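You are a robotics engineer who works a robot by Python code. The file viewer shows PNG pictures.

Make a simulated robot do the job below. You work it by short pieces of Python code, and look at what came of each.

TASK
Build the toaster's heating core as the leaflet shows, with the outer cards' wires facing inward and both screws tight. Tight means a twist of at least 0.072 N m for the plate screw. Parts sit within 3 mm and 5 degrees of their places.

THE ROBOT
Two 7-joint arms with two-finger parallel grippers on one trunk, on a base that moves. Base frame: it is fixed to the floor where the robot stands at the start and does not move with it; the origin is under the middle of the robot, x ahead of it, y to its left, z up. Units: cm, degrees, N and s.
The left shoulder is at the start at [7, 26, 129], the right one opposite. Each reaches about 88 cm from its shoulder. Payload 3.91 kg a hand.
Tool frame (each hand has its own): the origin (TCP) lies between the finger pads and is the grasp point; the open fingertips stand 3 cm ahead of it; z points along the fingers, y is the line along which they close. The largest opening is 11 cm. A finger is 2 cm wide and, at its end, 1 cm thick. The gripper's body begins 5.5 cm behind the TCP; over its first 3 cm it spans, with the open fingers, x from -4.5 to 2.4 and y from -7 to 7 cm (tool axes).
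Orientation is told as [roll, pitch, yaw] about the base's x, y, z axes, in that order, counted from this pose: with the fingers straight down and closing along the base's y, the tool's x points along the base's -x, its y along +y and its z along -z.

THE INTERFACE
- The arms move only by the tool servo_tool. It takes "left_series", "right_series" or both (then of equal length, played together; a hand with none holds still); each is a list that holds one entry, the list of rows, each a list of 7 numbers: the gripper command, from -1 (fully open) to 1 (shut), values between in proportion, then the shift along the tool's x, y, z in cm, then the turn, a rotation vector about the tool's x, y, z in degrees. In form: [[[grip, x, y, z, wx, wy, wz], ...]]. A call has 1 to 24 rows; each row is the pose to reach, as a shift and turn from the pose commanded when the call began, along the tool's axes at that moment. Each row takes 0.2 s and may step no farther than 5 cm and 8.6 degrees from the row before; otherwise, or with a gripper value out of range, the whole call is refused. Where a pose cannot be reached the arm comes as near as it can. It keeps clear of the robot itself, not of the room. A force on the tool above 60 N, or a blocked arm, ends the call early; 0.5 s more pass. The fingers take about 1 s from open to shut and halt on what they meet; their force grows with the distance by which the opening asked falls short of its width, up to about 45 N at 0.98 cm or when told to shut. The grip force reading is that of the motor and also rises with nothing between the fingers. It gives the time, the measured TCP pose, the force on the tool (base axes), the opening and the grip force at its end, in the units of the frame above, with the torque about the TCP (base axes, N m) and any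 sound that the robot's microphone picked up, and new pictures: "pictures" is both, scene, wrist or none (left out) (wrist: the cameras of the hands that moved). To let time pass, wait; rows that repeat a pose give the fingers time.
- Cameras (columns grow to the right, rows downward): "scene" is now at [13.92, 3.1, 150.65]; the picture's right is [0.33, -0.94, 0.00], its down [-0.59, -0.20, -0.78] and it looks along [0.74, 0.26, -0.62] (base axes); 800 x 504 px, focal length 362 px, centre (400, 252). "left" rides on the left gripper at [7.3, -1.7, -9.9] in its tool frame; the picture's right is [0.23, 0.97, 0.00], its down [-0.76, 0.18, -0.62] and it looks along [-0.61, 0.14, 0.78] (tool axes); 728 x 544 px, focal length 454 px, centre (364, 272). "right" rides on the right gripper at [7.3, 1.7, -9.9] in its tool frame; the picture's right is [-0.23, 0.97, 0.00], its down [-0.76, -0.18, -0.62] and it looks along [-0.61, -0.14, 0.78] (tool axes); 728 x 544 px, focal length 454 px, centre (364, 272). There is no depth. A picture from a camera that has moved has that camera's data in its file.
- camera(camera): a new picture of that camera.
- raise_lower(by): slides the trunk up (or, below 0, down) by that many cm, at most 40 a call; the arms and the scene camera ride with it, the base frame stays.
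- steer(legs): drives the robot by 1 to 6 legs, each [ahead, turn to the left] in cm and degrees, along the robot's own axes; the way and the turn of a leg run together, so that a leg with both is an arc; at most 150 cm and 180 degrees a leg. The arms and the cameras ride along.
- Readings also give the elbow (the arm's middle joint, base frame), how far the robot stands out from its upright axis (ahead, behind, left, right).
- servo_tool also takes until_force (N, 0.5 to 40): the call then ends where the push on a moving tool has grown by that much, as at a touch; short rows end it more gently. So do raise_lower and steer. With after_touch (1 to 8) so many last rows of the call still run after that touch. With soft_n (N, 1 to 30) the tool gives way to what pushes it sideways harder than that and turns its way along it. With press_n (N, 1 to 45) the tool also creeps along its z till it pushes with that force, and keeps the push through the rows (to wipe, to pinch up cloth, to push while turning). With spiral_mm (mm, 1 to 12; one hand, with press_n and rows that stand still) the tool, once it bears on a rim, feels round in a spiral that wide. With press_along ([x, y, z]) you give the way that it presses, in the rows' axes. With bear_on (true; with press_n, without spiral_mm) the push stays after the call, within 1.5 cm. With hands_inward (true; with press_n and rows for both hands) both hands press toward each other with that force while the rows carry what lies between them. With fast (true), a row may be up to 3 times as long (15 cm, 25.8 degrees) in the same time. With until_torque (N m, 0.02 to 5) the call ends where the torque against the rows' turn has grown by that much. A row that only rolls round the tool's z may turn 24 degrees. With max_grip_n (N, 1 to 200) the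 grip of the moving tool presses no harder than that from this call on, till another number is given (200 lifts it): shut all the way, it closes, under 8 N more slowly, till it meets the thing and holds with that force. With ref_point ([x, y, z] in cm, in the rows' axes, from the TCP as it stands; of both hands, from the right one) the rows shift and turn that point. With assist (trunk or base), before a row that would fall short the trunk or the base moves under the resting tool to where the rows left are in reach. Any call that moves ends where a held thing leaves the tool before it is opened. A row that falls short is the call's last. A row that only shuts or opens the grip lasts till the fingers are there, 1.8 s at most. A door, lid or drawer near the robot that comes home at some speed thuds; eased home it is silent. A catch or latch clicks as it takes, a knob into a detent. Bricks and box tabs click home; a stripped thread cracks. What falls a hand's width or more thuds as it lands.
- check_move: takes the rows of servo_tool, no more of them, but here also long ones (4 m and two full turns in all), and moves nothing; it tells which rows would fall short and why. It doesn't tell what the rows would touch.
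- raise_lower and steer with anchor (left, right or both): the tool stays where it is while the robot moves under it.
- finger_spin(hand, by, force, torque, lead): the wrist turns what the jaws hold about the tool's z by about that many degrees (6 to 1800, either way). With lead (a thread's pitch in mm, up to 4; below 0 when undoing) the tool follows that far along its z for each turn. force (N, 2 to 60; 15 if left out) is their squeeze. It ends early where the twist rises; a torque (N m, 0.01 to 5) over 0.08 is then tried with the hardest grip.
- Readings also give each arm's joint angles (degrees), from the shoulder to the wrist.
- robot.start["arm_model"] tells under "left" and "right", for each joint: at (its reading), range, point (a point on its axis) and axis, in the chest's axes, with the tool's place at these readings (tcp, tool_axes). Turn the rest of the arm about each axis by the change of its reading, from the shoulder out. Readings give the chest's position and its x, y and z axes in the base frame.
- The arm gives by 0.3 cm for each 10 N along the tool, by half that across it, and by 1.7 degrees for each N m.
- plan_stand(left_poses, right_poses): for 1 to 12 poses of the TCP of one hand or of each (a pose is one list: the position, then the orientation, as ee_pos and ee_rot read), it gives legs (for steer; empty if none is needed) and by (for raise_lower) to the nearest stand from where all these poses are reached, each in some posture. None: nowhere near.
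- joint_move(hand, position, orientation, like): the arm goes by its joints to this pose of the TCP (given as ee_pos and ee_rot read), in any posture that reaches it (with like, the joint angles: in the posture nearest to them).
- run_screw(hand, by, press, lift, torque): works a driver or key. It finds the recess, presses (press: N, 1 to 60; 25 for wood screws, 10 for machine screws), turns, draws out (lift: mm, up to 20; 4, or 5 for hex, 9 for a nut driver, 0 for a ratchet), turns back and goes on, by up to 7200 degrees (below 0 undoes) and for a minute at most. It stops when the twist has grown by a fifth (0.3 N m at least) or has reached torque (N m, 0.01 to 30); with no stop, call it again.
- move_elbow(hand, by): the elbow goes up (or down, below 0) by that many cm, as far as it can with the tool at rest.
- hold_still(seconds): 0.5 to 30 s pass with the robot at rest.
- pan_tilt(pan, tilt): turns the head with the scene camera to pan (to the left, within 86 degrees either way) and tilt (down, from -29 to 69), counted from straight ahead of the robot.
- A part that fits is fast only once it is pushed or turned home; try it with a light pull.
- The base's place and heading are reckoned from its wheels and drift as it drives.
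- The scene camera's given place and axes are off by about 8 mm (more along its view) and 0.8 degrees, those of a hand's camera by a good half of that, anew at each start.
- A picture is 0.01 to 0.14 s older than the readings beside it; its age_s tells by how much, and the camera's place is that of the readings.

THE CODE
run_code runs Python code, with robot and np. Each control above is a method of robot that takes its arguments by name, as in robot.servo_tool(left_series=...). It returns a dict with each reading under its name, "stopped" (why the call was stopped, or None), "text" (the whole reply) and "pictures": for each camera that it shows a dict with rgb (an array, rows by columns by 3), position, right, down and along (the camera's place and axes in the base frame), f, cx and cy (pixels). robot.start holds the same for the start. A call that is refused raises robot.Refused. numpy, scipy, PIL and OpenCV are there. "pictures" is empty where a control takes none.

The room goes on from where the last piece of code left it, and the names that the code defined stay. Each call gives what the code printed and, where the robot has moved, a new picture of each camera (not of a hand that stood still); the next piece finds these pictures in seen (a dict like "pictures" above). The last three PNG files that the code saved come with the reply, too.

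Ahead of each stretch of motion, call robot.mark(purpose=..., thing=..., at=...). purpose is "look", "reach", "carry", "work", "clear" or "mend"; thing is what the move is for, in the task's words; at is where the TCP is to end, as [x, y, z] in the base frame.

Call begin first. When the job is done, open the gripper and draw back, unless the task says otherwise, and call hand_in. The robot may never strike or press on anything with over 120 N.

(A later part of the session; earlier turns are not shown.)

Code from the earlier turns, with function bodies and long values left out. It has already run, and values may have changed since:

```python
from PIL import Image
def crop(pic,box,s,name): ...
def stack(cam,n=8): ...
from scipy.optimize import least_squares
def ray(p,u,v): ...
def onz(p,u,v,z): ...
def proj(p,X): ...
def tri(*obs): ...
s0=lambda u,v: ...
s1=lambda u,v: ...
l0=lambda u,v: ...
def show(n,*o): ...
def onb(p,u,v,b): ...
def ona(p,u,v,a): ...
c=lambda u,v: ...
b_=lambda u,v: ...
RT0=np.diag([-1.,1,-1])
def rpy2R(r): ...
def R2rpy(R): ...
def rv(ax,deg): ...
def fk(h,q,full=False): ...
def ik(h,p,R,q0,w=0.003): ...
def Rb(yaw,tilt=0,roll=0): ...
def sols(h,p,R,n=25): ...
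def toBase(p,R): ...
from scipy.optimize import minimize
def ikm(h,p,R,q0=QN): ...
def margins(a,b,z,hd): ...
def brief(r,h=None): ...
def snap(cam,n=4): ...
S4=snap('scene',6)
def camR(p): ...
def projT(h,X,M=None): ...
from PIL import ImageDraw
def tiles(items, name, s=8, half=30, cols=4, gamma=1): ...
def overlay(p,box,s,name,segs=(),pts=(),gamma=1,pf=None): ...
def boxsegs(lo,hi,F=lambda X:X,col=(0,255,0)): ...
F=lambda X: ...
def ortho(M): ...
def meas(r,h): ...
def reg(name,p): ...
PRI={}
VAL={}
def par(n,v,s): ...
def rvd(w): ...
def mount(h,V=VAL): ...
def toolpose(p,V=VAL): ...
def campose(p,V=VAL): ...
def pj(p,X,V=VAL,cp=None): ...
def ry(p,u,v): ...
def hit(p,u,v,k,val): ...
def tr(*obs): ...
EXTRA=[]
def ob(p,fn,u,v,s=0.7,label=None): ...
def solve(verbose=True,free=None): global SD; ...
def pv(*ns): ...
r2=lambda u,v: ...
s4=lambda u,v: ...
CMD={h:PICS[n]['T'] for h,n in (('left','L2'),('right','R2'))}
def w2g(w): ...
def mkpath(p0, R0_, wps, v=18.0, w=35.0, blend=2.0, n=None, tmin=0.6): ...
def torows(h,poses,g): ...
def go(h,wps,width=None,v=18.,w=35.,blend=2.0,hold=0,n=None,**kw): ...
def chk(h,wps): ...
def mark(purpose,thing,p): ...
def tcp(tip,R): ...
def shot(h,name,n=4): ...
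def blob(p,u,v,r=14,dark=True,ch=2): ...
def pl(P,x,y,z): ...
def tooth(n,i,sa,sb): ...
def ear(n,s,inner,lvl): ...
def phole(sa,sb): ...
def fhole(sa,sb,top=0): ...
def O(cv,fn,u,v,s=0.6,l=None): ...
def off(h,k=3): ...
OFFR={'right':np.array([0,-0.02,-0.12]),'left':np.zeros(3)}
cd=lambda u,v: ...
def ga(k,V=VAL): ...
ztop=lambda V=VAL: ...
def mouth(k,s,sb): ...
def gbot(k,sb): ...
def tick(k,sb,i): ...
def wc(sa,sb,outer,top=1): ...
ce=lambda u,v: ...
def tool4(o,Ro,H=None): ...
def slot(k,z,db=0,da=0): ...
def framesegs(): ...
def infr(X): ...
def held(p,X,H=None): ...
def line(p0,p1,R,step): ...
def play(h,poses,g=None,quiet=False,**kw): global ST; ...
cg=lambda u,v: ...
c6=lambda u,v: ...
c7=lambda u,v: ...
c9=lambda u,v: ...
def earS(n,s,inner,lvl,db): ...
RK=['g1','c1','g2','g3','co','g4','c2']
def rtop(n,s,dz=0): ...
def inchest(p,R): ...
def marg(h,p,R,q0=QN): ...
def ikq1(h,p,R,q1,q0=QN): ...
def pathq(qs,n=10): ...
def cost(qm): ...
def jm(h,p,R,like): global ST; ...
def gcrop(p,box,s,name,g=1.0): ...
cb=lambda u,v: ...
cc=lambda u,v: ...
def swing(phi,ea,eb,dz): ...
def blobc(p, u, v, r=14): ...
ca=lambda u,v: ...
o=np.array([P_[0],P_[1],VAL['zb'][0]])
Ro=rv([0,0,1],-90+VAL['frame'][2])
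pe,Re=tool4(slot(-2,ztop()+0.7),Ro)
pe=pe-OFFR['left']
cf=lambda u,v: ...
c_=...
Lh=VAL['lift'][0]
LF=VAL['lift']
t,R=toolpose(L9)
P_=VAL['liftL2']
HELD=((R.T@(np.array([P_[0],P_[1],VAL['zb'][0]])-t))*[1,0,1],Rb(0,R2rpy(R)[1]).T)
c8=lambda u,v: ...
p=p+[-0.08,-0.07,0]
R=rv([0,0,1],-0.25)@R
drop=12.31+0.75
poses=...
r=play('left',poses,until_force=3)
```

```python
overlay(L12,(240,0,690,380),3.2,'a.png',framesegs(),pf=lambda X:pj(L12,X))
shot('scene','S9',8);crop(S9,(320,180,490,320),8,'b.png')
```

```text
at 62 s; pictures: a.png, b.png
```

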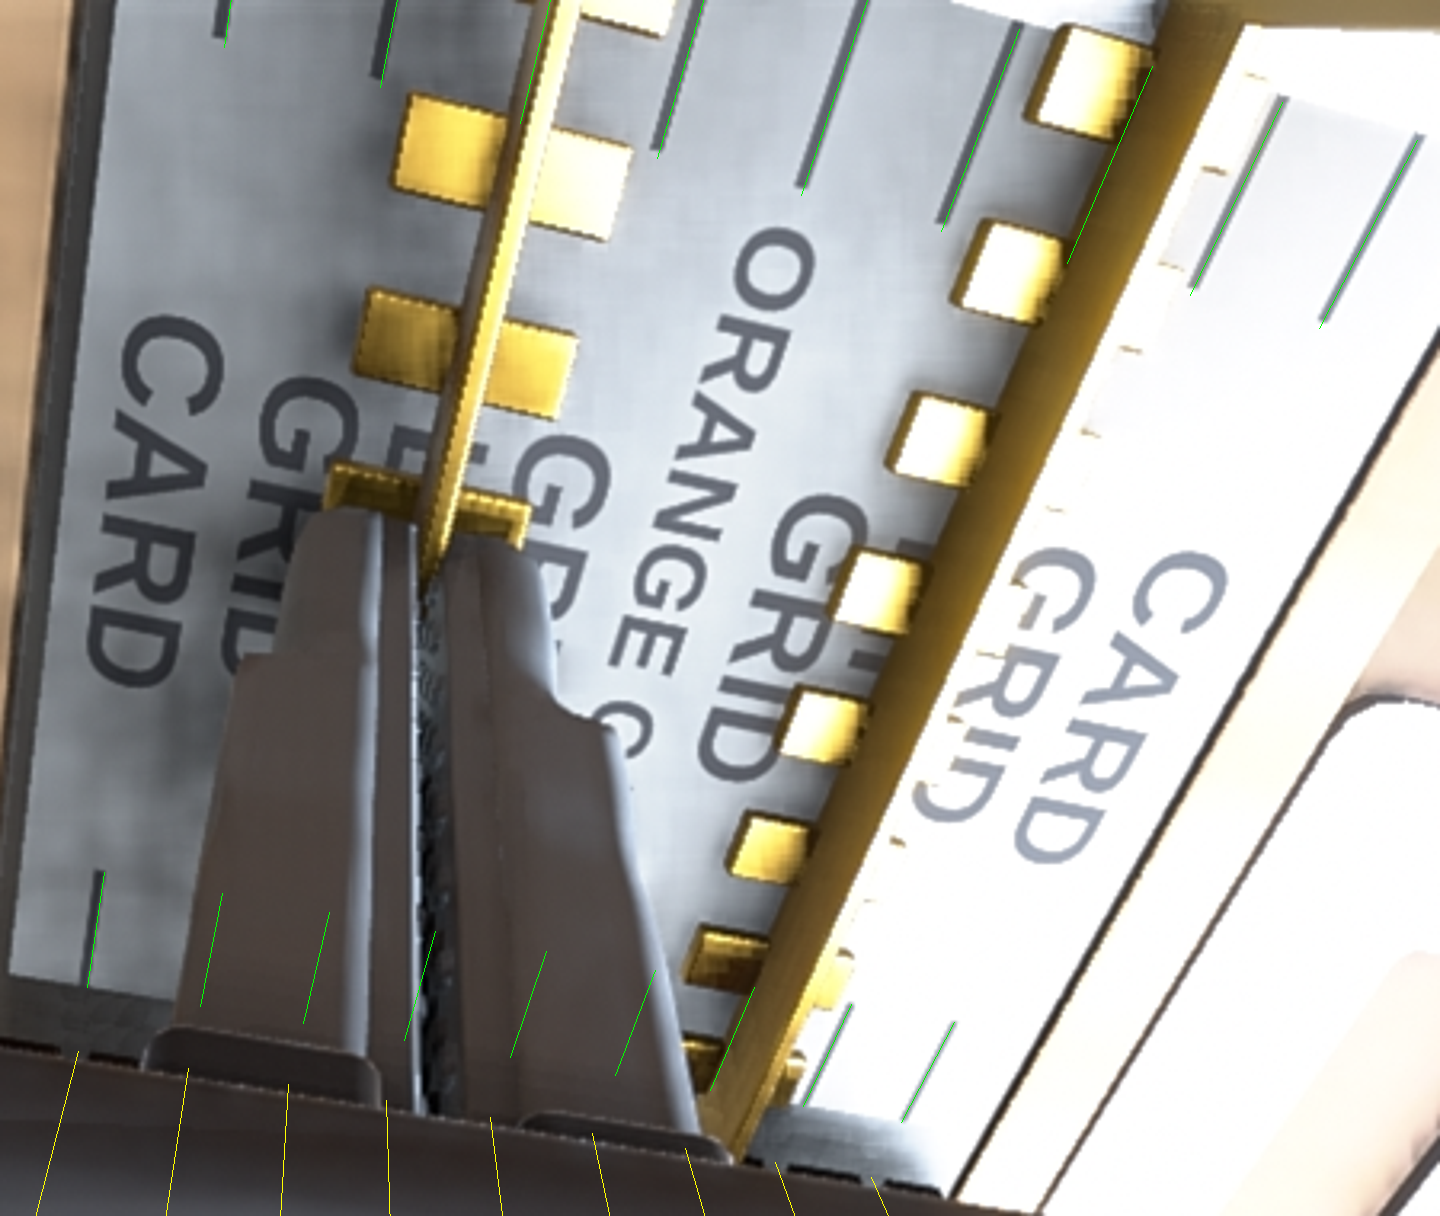

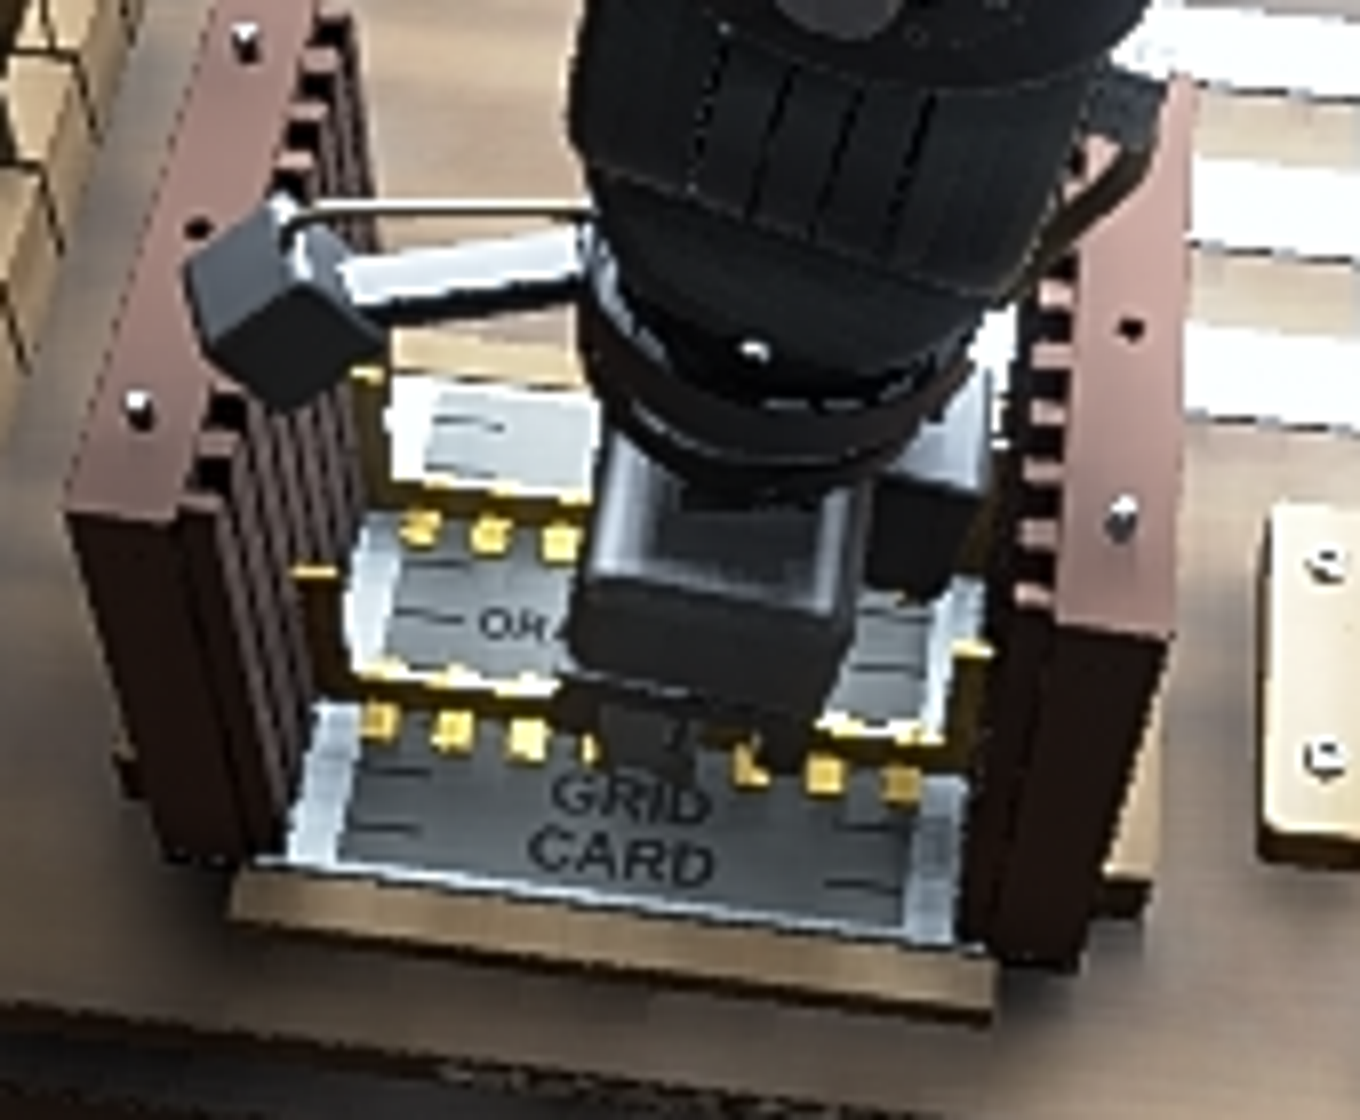

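```python
p,R=CMD['left']
r=play('left',line(p,p-[0,0,0.6],R,0.1)+[(p-[0,0,0.6],R)],until_force=5)
shot('left','L13');print(infr(held(L13,[0,0,0])))
```

```text
left board pos [61.315  3.475 88.21 ] rpy [ -0.1   8.3 -90.5] F [ 0.529  0.361 -0.1  ] T [-0.057 -0.014  0.02 ] w 0.08 gf 45.0 q [104.2, -12.6, -120.8, 97.4, -63.0, 11.2, 99.1]
 t 64.2 stopped stopped in row 7 (left hand): the force on the tool changed by as much as was asked; the commanded pose now lies on the row's line, as far along as the tool got chest [17.92, 3.98, 119.93] [0.0002, -0.0001, 1.0] []
  meas-goal [-0.077 -0.056 -0.   ] [0.085 0.098 0.1  ]
   ["left joints allow a turn about the tool's z of: [150.0, -80.0]"]
L13 cam-cmd [-0.097 -0.028 -0.062] [0.151 0.181 0.127] tcp-cmd [-0.077 -0.056 -0.   ]
[ -2.884  -0.055 -12.412]
at 64 s; pictures: scene, left
```

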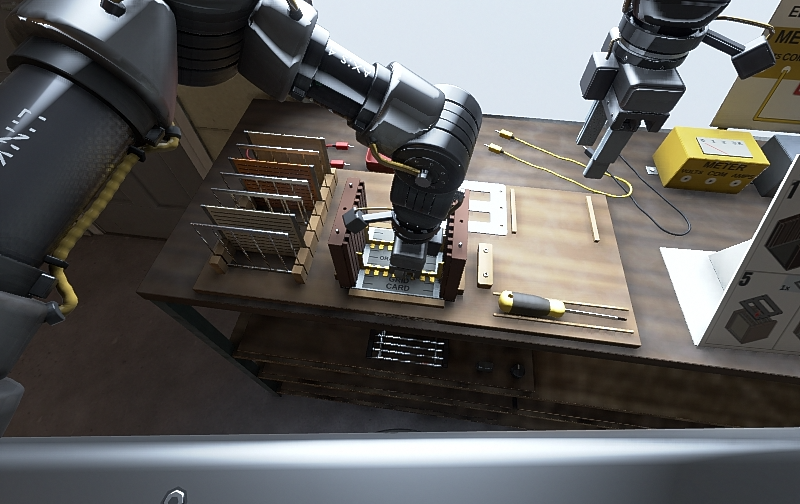

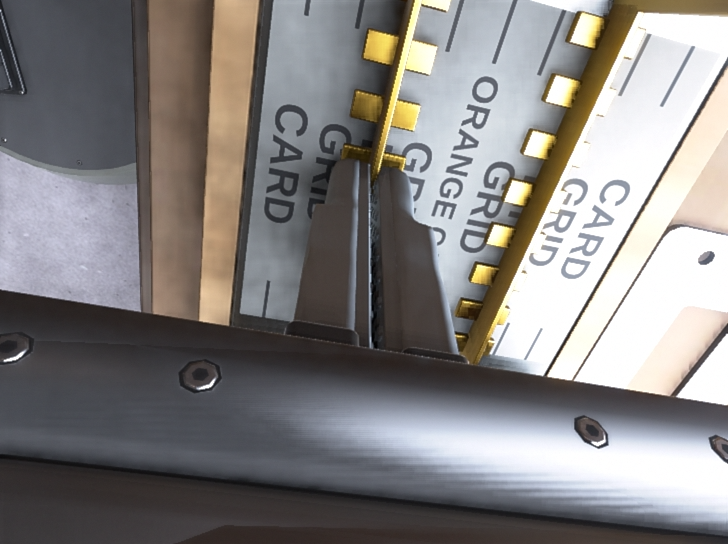

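```python
p,R=CMD['left'];p=p+[0.03,0,0.08]
CT=VAL['zb'][0]+VAL['card'][1];print(CT)
Rc=Rb(-90.35,0)
def over(n,z): return np.array([VAL[n][0],VAL[n][1],z+3.0])-OFFR['left']
pe=over('co',CT+2.0)
mark('clear','left lift',p+[0,0,16])
r=play('left',[(p,R)],g=w2g(1.8),quiet=True)
mark('reach','orange card',pe)
go('left',[(p+[0,0,16],R),(pe+[-1,-2,3],Rc),(pe,Rc)],v=16,blend=3,hold=1)
shot('left','L14')
def racksegs():
    s=[]
    for n in RK:
        s+=[(rtop(n,1)(VAL),rtop(n,-1)(VAL)),(rtop(n,-1)(VAL),rtop(n,-1,-8)(VAL),(255,0,0))]
    return s
overlay(L14,(60,0,660,400),2.5,'a.png',racksegs(),pf=lambda X:pj(L14,X),gamma=1.2)
```

```text
95.78789881370409
left board pos [ 73.745  28.159 100.9  ] rpy [  0.1  -0.1 -90.4] F [-0.529 -0.361  0.   ] T [-0.006 -0.019  0.   ] w 1.8 gf 0.0 q [116.6, 19.0, -127.0, 86.7, -63.5, 26.5, 57.4]
 t 68.8 stopped None chest [17.93, 3.91, 119.82] [-0.0001, 0.0003, 1.0] []
  meas-goal [-0.151  0.203  0.052] [-0.101 -0.099 -0.05 ]
   ["left joints allow a turn about the tool's z of: [240.0, -120.0]"]
L14 cam-cmd [-0.35   0.095 -0.009] [-0.065 -0.037 -0.072] tcp-cmd [-0.151  0.203  0.052]
at 69 s; pictures: scene, left, a.png
```

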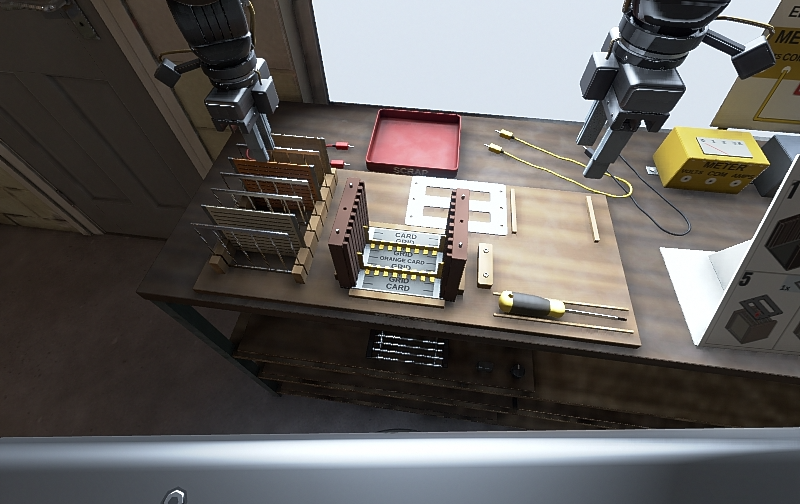

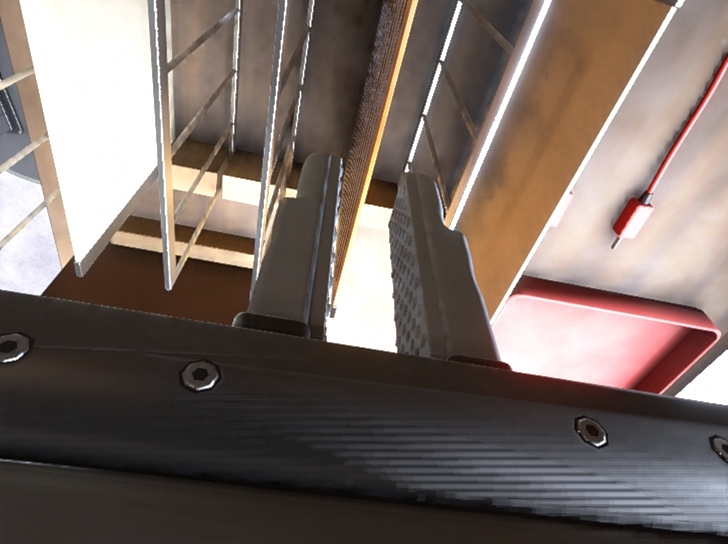

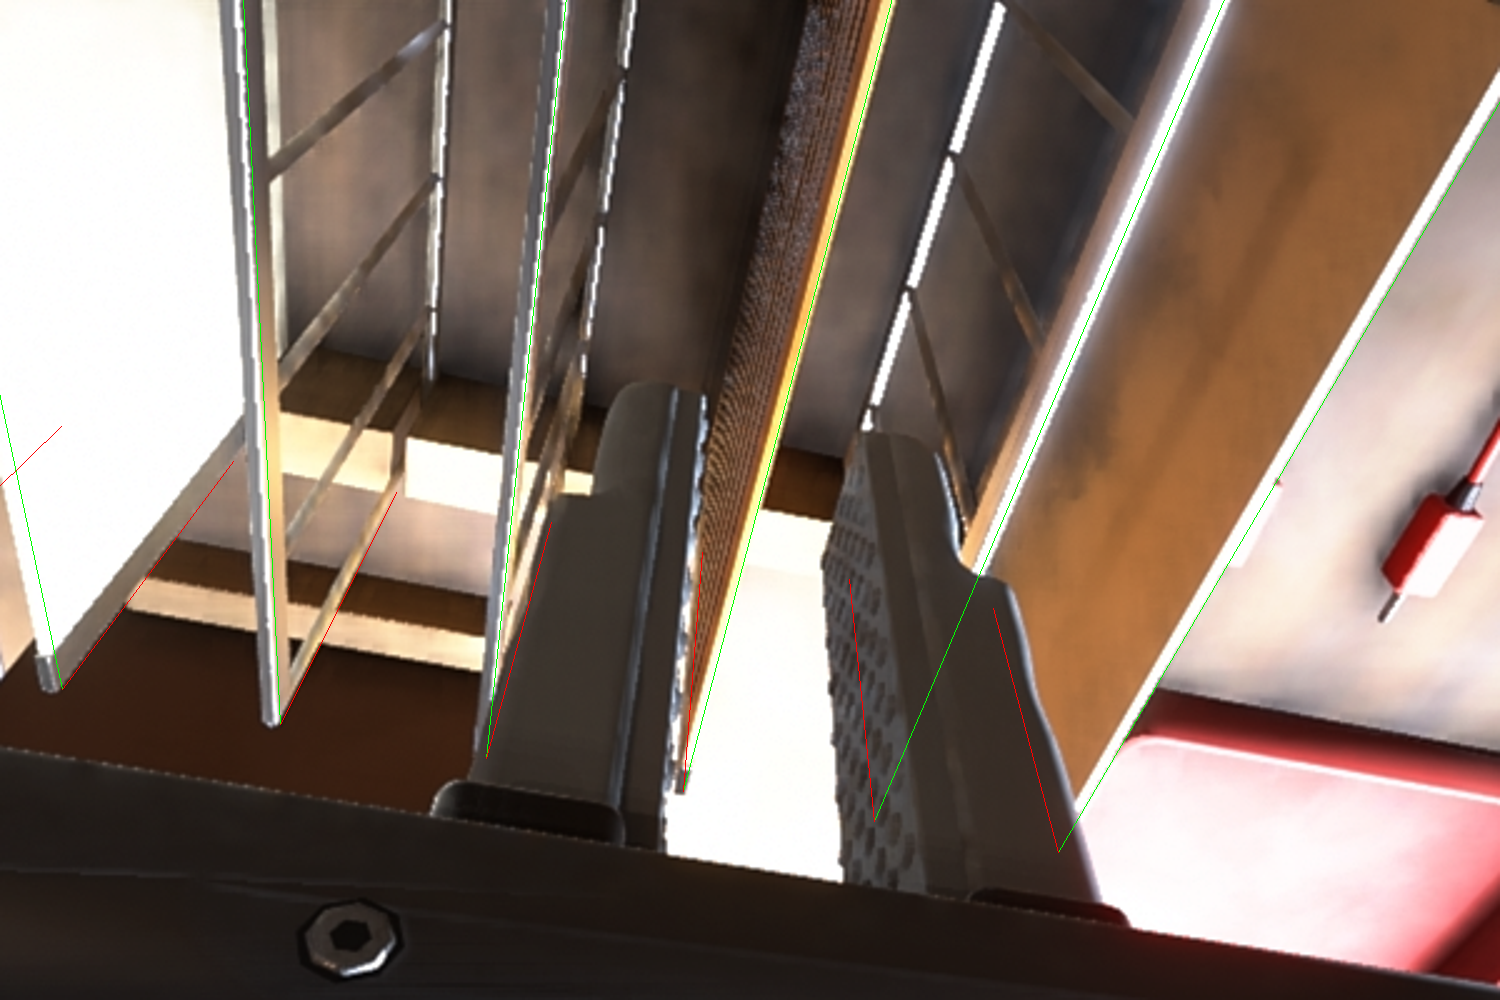

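```python
def tl(p,pts,name,half=16,s=12,cols=4,gamma=1.0,marks=True):
    # tiles round predicted pixels; a cross marks the prediction; prints each tile's origin
    W=2*half*s;rows=(len(pts)+cols-1)//cols;out=Image.new('RGB',(W*min(cols,len(pts)),W*rows));a=Image.fromarray((255*(p['rgb']/255.)**gamma).astype(np.uint8));org=[]
    for i,(u,v) in enumerate(pts):
        u0,v0=int(round(u))-half,int(round(v))-half;im=a.crop((u0,v0,u0+2*half,v0+2*half)).resize((W,W),Image.BICUBIC);d=ImageDraw.Draw(im)
        x,y=(u-u0)*s,(v-v0)*s
        if marks: d.line([x-6,y,x+6,y],fill=(0,255,0));d.line([x,y-6,x,y+6],fill=(0,255,0))
        d.rectangle([0,0,W-1,W-1],outline=(0,0,255));out.paste(im,((i%cols)*W,(i//cols)*W));org.append((u0,v0))
    out.save(name)
    def cv(x,y):
        i=int(y//W)*cols+int(x//W);return p,org[i][0]+(x%W)/s,org[i][1]+(y%W)/s
    return cv
cv=tl(L14,[pj(L14,rtop(n,-1)(VAL)) for n in ('c1','g2','co')]+[pj(L14,pl(VAL['co'],0,y,CT)) for y in (5,2,-2)]+[pj(L14,pl(VAL['c2'],0,y,CT)) for y in (5,-2)],'a.png',gamma=1.2)
```

```text
at 69 s; pictures: a.png
```

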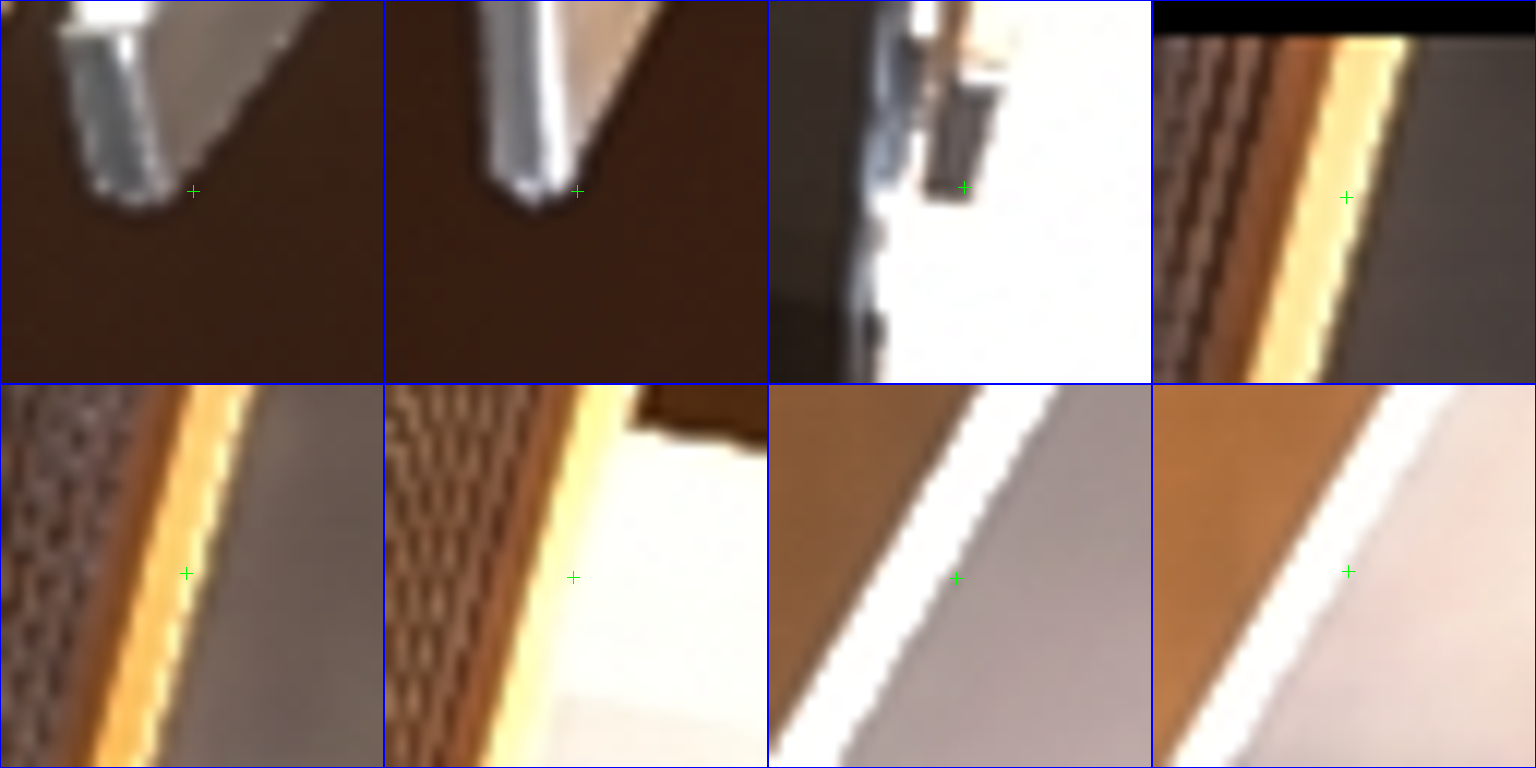

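```python
def lineob(p,f0,f1,u,v,s=0.6):
    if 'e'+p['name'] not in PRI: par('e'+p['name'],np.zeros(6),[.06]*6)
    def e(V):
        a,b=pj(p,np.array([f0(V),f1(V)]),V);d=(b-a)/np.linalg.norm(b-a);return (d[0]*(v-a[1])-d[1]*(u-a[0]))/s
    EXTRA.append(e)
O(cv,rtop('c1',-1),133,205,.8);O(cv,rtop('g2',-1),535,205,.8);O(cv,rtop('co',-1),947,204,.6)
for n,x,y in (('co',1333,197),('co',172,573),('co',552,577),('c2',915,570),('c2',1308,571)):
    _,u,v=cv(x,y);lineob(L14,rtop(n,1),rtop(n,-1),u,v)
solve();pv('eL14','co','c1','c2','g2','card','zb')
def intool(p,X): t,R=toolpose(p) if isinstance(p,dict) else p;return R.T@(np.array(X)-t)
CT=VAL['zb'][0]+VAL['card'][1]
o_=toolpose(L14)[0]-CMD['left'][0];print(o_,CT)
Rg=Rb(-90+VAL['co'][2],0);pg=np.array([VAL['co'][0],VAL['co'][1],CT-1.5+3])-o_
mark('reach','orange card',pg)
r=go('left',[(pg,Rg)],v=6)
r=play('left',[(pg,Rg)],g=1.0)
shot('left','L15')
overlay(L15,(60,0,660,400),2.5,'a.png',racksegs(),pf=lambda X:pj(L15,X),gamma=1.2)
```

```text
cost 238.8 dof 657
  res L3 (626, 468) [1.4 0.8]
eL14 [ 0.083  0.018 -0.016  0.01  -0.025  0.004] +- [0.03 0.04 0.04 0.06 0.06 0.06]
co [73.923 27.91  -0.394] +- [0.03 0.04 0.14]
c1 [63.113 27.942 -0.088] +- [0.06 0.05 0.34]
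c2 [81.128 27.896 -0.324] +- [0.04 0.04 0.19]
g2 [66.734 27.947 -0.258] +- [0.06 0.05 0.35]
card [ 7.539 12.113] +- [0.02 0.06]
zb [83.741] +- [0.08]
[-0.167  0.167  0.006] 95.85421045057839
left board pos [73.973 27.776 97.56 ] rpy [  0.2  -0.1 -90.3] F [-0.412  0.021  0.6  ] T [0.025 0.013 0.02 ] w 1.8 gf 0.0 q [112.7, 18.5, -127.1, 85.8, -61.9, 23.5, 57.7]
 t 70.4 stopped None chest [17.96, 3.88, 119.82] [0.0002, 0.0001, 1.0] []
  meas-goal [-0.118  0.033  0.211] [-0.101 -0.199  0.094]
   ["left joints allow a turn about the tool's z of: [240.0, -120.0]"]
left board pos [73.945 27.785 97.56 ] rpy [  0.   -0.2 -90.4] F [-0.744  0.646  0.1  ] T [-0.006  0.117  0.01 ] w 0.14 gf 44.7 q [112.7, 18.4, -127.1, 85.6, -61.9, 23.6, 57.6]
 t 70.9 stopped None chest [17.94, 3.87, 119.82] [0.0, 0.0, 1.0] []
  meas-goal [-0.146  0.042  0.211] [-0.2    0.001 -0.006]
   ["left joints allow a turn about the tool's z of: [240.0, -120.0]"]
L15 cam-cmd [-0.026 -0.055  0.056] [-0.028 -0.029 -0.068] tcp-cmd [-0.146  0.042  0.211]
at 71 s; pictures: scene, left, a.png
```

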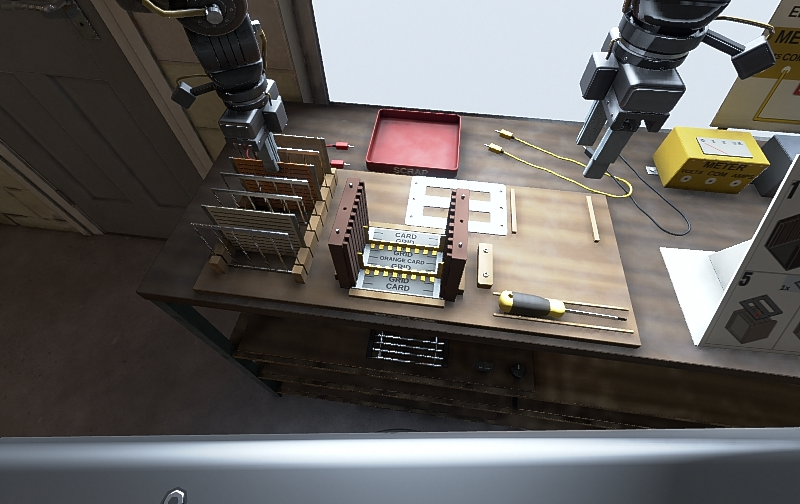

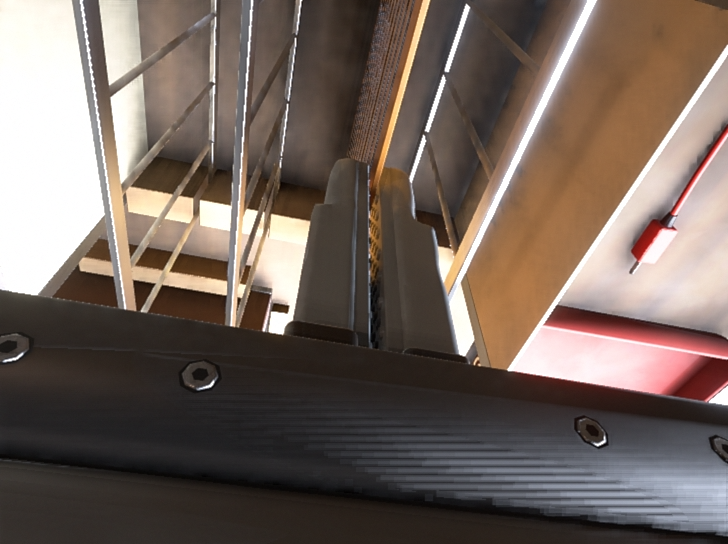

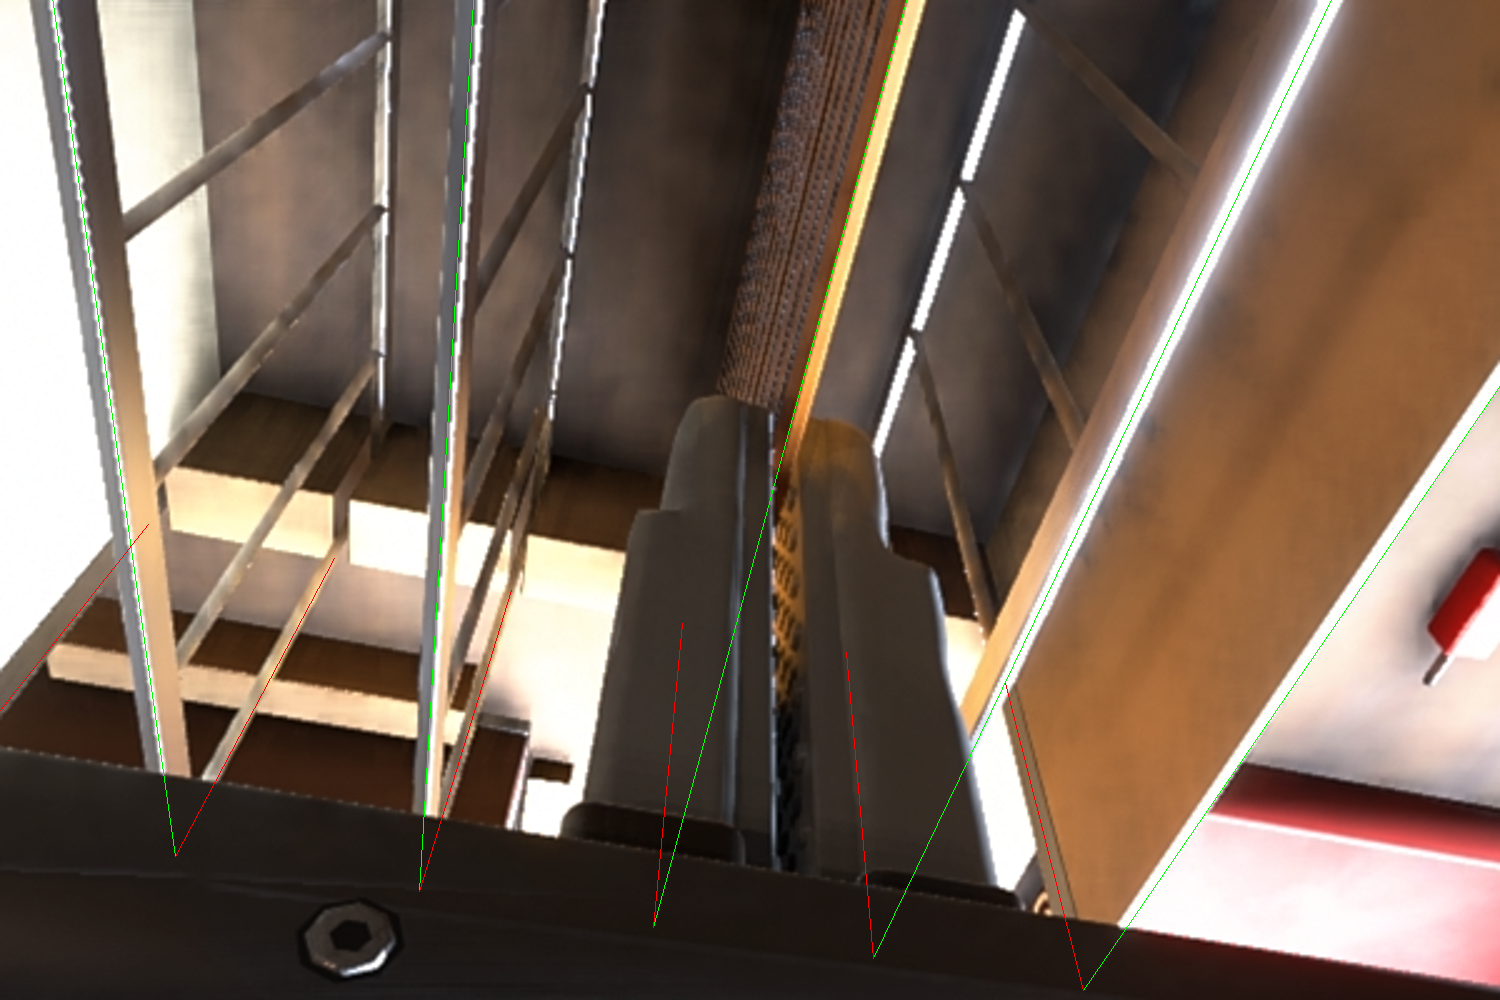

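```python
from scipy.ndimage import map_coordinates
def gray(p):
    if 'g' not in p: p['g']=np.sqrt(p['rgb'].astype(np.float32).mean(2)/255.)
    return p['g']
def match(pa,pb,u,v,z,half=9,srch=9):
    X=hit(pa,u,v,2,z);c=pj(pb,X);uu,vv=np.meshgrid(np.arange(-half,half+1),np.arange(-half,half+1))
    t,R=campose(pb);d=np.stack([(c[0]+uu-pb['cx'])/pb['f'],(c[1]+vv-pb['cy'])/pb['f'],np.ones(uu.shape)],-1)@R.T
    Xs=t+d*((z-t[2])/d[...,2:3]);q=pj(pa,Xs);T=map_coordinates(gray(pa),[q[...,1]-.5,q[...,0]-.5],order=1,mode='nearest');T=(T-T.mean())/T.std()
    def sc(dx):
        I=map_coordinates(gray(pb),[c[1]+vv+dx[1]-.5,c[0]+uu+dx[0]-.5],order=1,mode='nearest');return -(T*(I-I.mean())).mean()/(I.std()+1e-6)
    best=min(((sc((x,y)),x,y) for x in range(-srch,srch+1) for y in range(-srch,srch+1)))
    s=minimize(sc,best[1:],method='Nelder-Mead',options=dict(xatol=.02,fatol=1e-5,initial_simplex=np.array(best[1:])+np.array([[0,0],[.6,0],[0,.6]])))
    return X,c+s.x,s.x,-s.fun
def relpose(pa,pb,pts,thr=0.85,verbose=True):
    # pose of pb from points whose place is taken from pa (height known roughly)
    M=[(u,v,z)+match(pa,pb,u,v,z) for u,v,z in pts];M=[m for m in M if m[6]>thr]
    n='e'+pb['name']
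    def f(x):
        V=dict(VAL);V[n]=x[:6];out=[x[:6]/np.array([.1,.1,.1,.05,.05,.05]),x[6:]/0.3]
        for m,dz in zip(M,x[6:]): out.append((pj(pb,hit(pa,m[0],m[1],2,m[2]+dz),V)-m[4])/0.35)
        return np.concatenate(out)
    s=least_squares(f,np.zeros(6+len(M)),loss='soft_l1');VAL[n]=s.x[:6]
    sd=np.sqrt(np.diag(np.linalg.inv(s.jac.T@s.jac)))[:3]
    if verbose: print(len(M),'matches',[round(m[6],2) for m in M],'res',(s.fun[6+len(M):]*.35).round(1),'\n e',s.x[:6],'+-',sd)
zb=VAL['zb'][0]
pts=[(111,243,zb+1.5),(221,197,87.5),(223,175,87.5),(238,10,zb+.3),(235,71,zb+.3),(233,123,zb+.3),(310,29,zb+.3),(301,88,zb+.3),(441,62,zb+.3),(424,116,zb+.3),(168,69,CT-.9),(615,245,83),(636,199,83.5),(615,229,83.4),(516,294,86),(189,140,zb)]
relpose(L14,L15,pts)
t,R=toolpose(L15);print(t,R2rpy(R),t-CMD['left'][0],'card centre in tool',intool(L15,[VAL['co'][0],VAL['co'][1],CT]))
```

```text
15 matches [np.float64(0.93), np.float64(0.98), np.float64(1.0), np.float64(0.92), np.float64(0.95), np.float64(0.92), np.float64(0.88), np.float64(0.85), np.float64(0.98), np.float64(0.98), np.float64(0.86), np.float64(0.99), np.float64(0.98), np.float64(0.98), np.float64(0.97)] res [ 2.6  0.3 -0.1  0.2 -0.3 -0.   0.1  0.1 -0.  -0.5  0.1 -0.3 -0.2  1.5 -0.2  0.1 -0.1 -0.3 -0.1 -0.6 -0.  -0.1 -0.  -0.1  0.2  0.2  0.   0.2  5.7  0.1] 
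 e [ 0.056  0.111 -0.014 -0.019 -0.122  0.077] +- [0.02  0.014 0.025]
[74.061 27.847 97.468] [  0.137  -0.132 -90.355] [-0.03   0.104  0.12 ] card centre in tool [ 0.066 -0.142  1.614]
at 71 s; pictures: none, as the robot has not moved
```

```python
def heldcard(p,n,ct=None):
    t,R=toolpose(p);c=intool(p,[VAL[n][0],VAL[n][1],ct or CT]);dn=R.T@np.array([0,0,-1.]);ang=np.degrees(np.arctan2(dn[0],dn[2]))
    Ry=rv([0,1,0],ang);top=c*[1,0,1]
    # part frame: x along the card (tool -x), z up
    return (top+Ry@np.array([0,0,VAL['card'][1]]),Ry@RT0.T)
HELD=heldcard(L15,'co');print(HELD)
FO=np.array([0.05,-0.04,-0.03])
def carry(k,name,zup=15.7,hv=0.7):
    Ro=rv([0,0,1],-90+VAL['frame'][2]);pe,Re=tool4(slot(k,ztop()+hv),Ro);pe=pe-FO;p,R=CMD['left']
    mark('carry',name,pe)
    top=np.array([pe[0],pe[1],p[2]+zup])
    return go('left',[(p+[0,0,zup],R),(top,Re),(pe,Re)],v=15,blend=2.5,hold=1)
r=carry(0,'orange card')
shot('left','L16');shot('scene','S10',8)
def cardsegs(p): 
    h,H=VAL['card'];return boxsegs([-h,0,0],[h,0,H],lambda X:held(p,X),(255,0,0))
overlay(L16,(120,0,600,380),3,'a.png',framesegs()+cardsegs(L16),pf=lambda X:pj(L16,X))
crop(S10,(310,100,490,270),8,'b.png')
```

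```text
(array([ 0.094,  0.   , 13.727]), array([[-1.   ,  0.   , -0.002],
       [ 0.   ,  1.   ,  0.   ],
       [ 0.002,  0.   , -1.   ]]))
left board pos [ 64.159   3.85  111.41 ] rpy [  0.   -0.1 -90.3] F [-0.17  0.47  0.3 ] T [-0.022 -0.004 -0.01 ] w 0.13 gf 45.0 q [127.4, -1.6, -106.7, 96.1, -67.7, 35.2, 90.9]
 t 74.7 stopped None chest [18.03, 4.07, 120.06] [0.0005, 0.0004, 1.0] []
  meas-goal [ 0.03 -0.08 -0.19] [ 0.032 -0.     0.04 ]
   ["left joints allow a turn about the tool's z of: [280.0, -80.0]"]
L16 cam-cmd [-0.165 -0.032 -0.2  ] [ 0.063 -0.018  0.095] tcp-cmd [ 0.03 -0.08 -0.19]
at 75 s; pictures: scene, left, a.png, b.png
```

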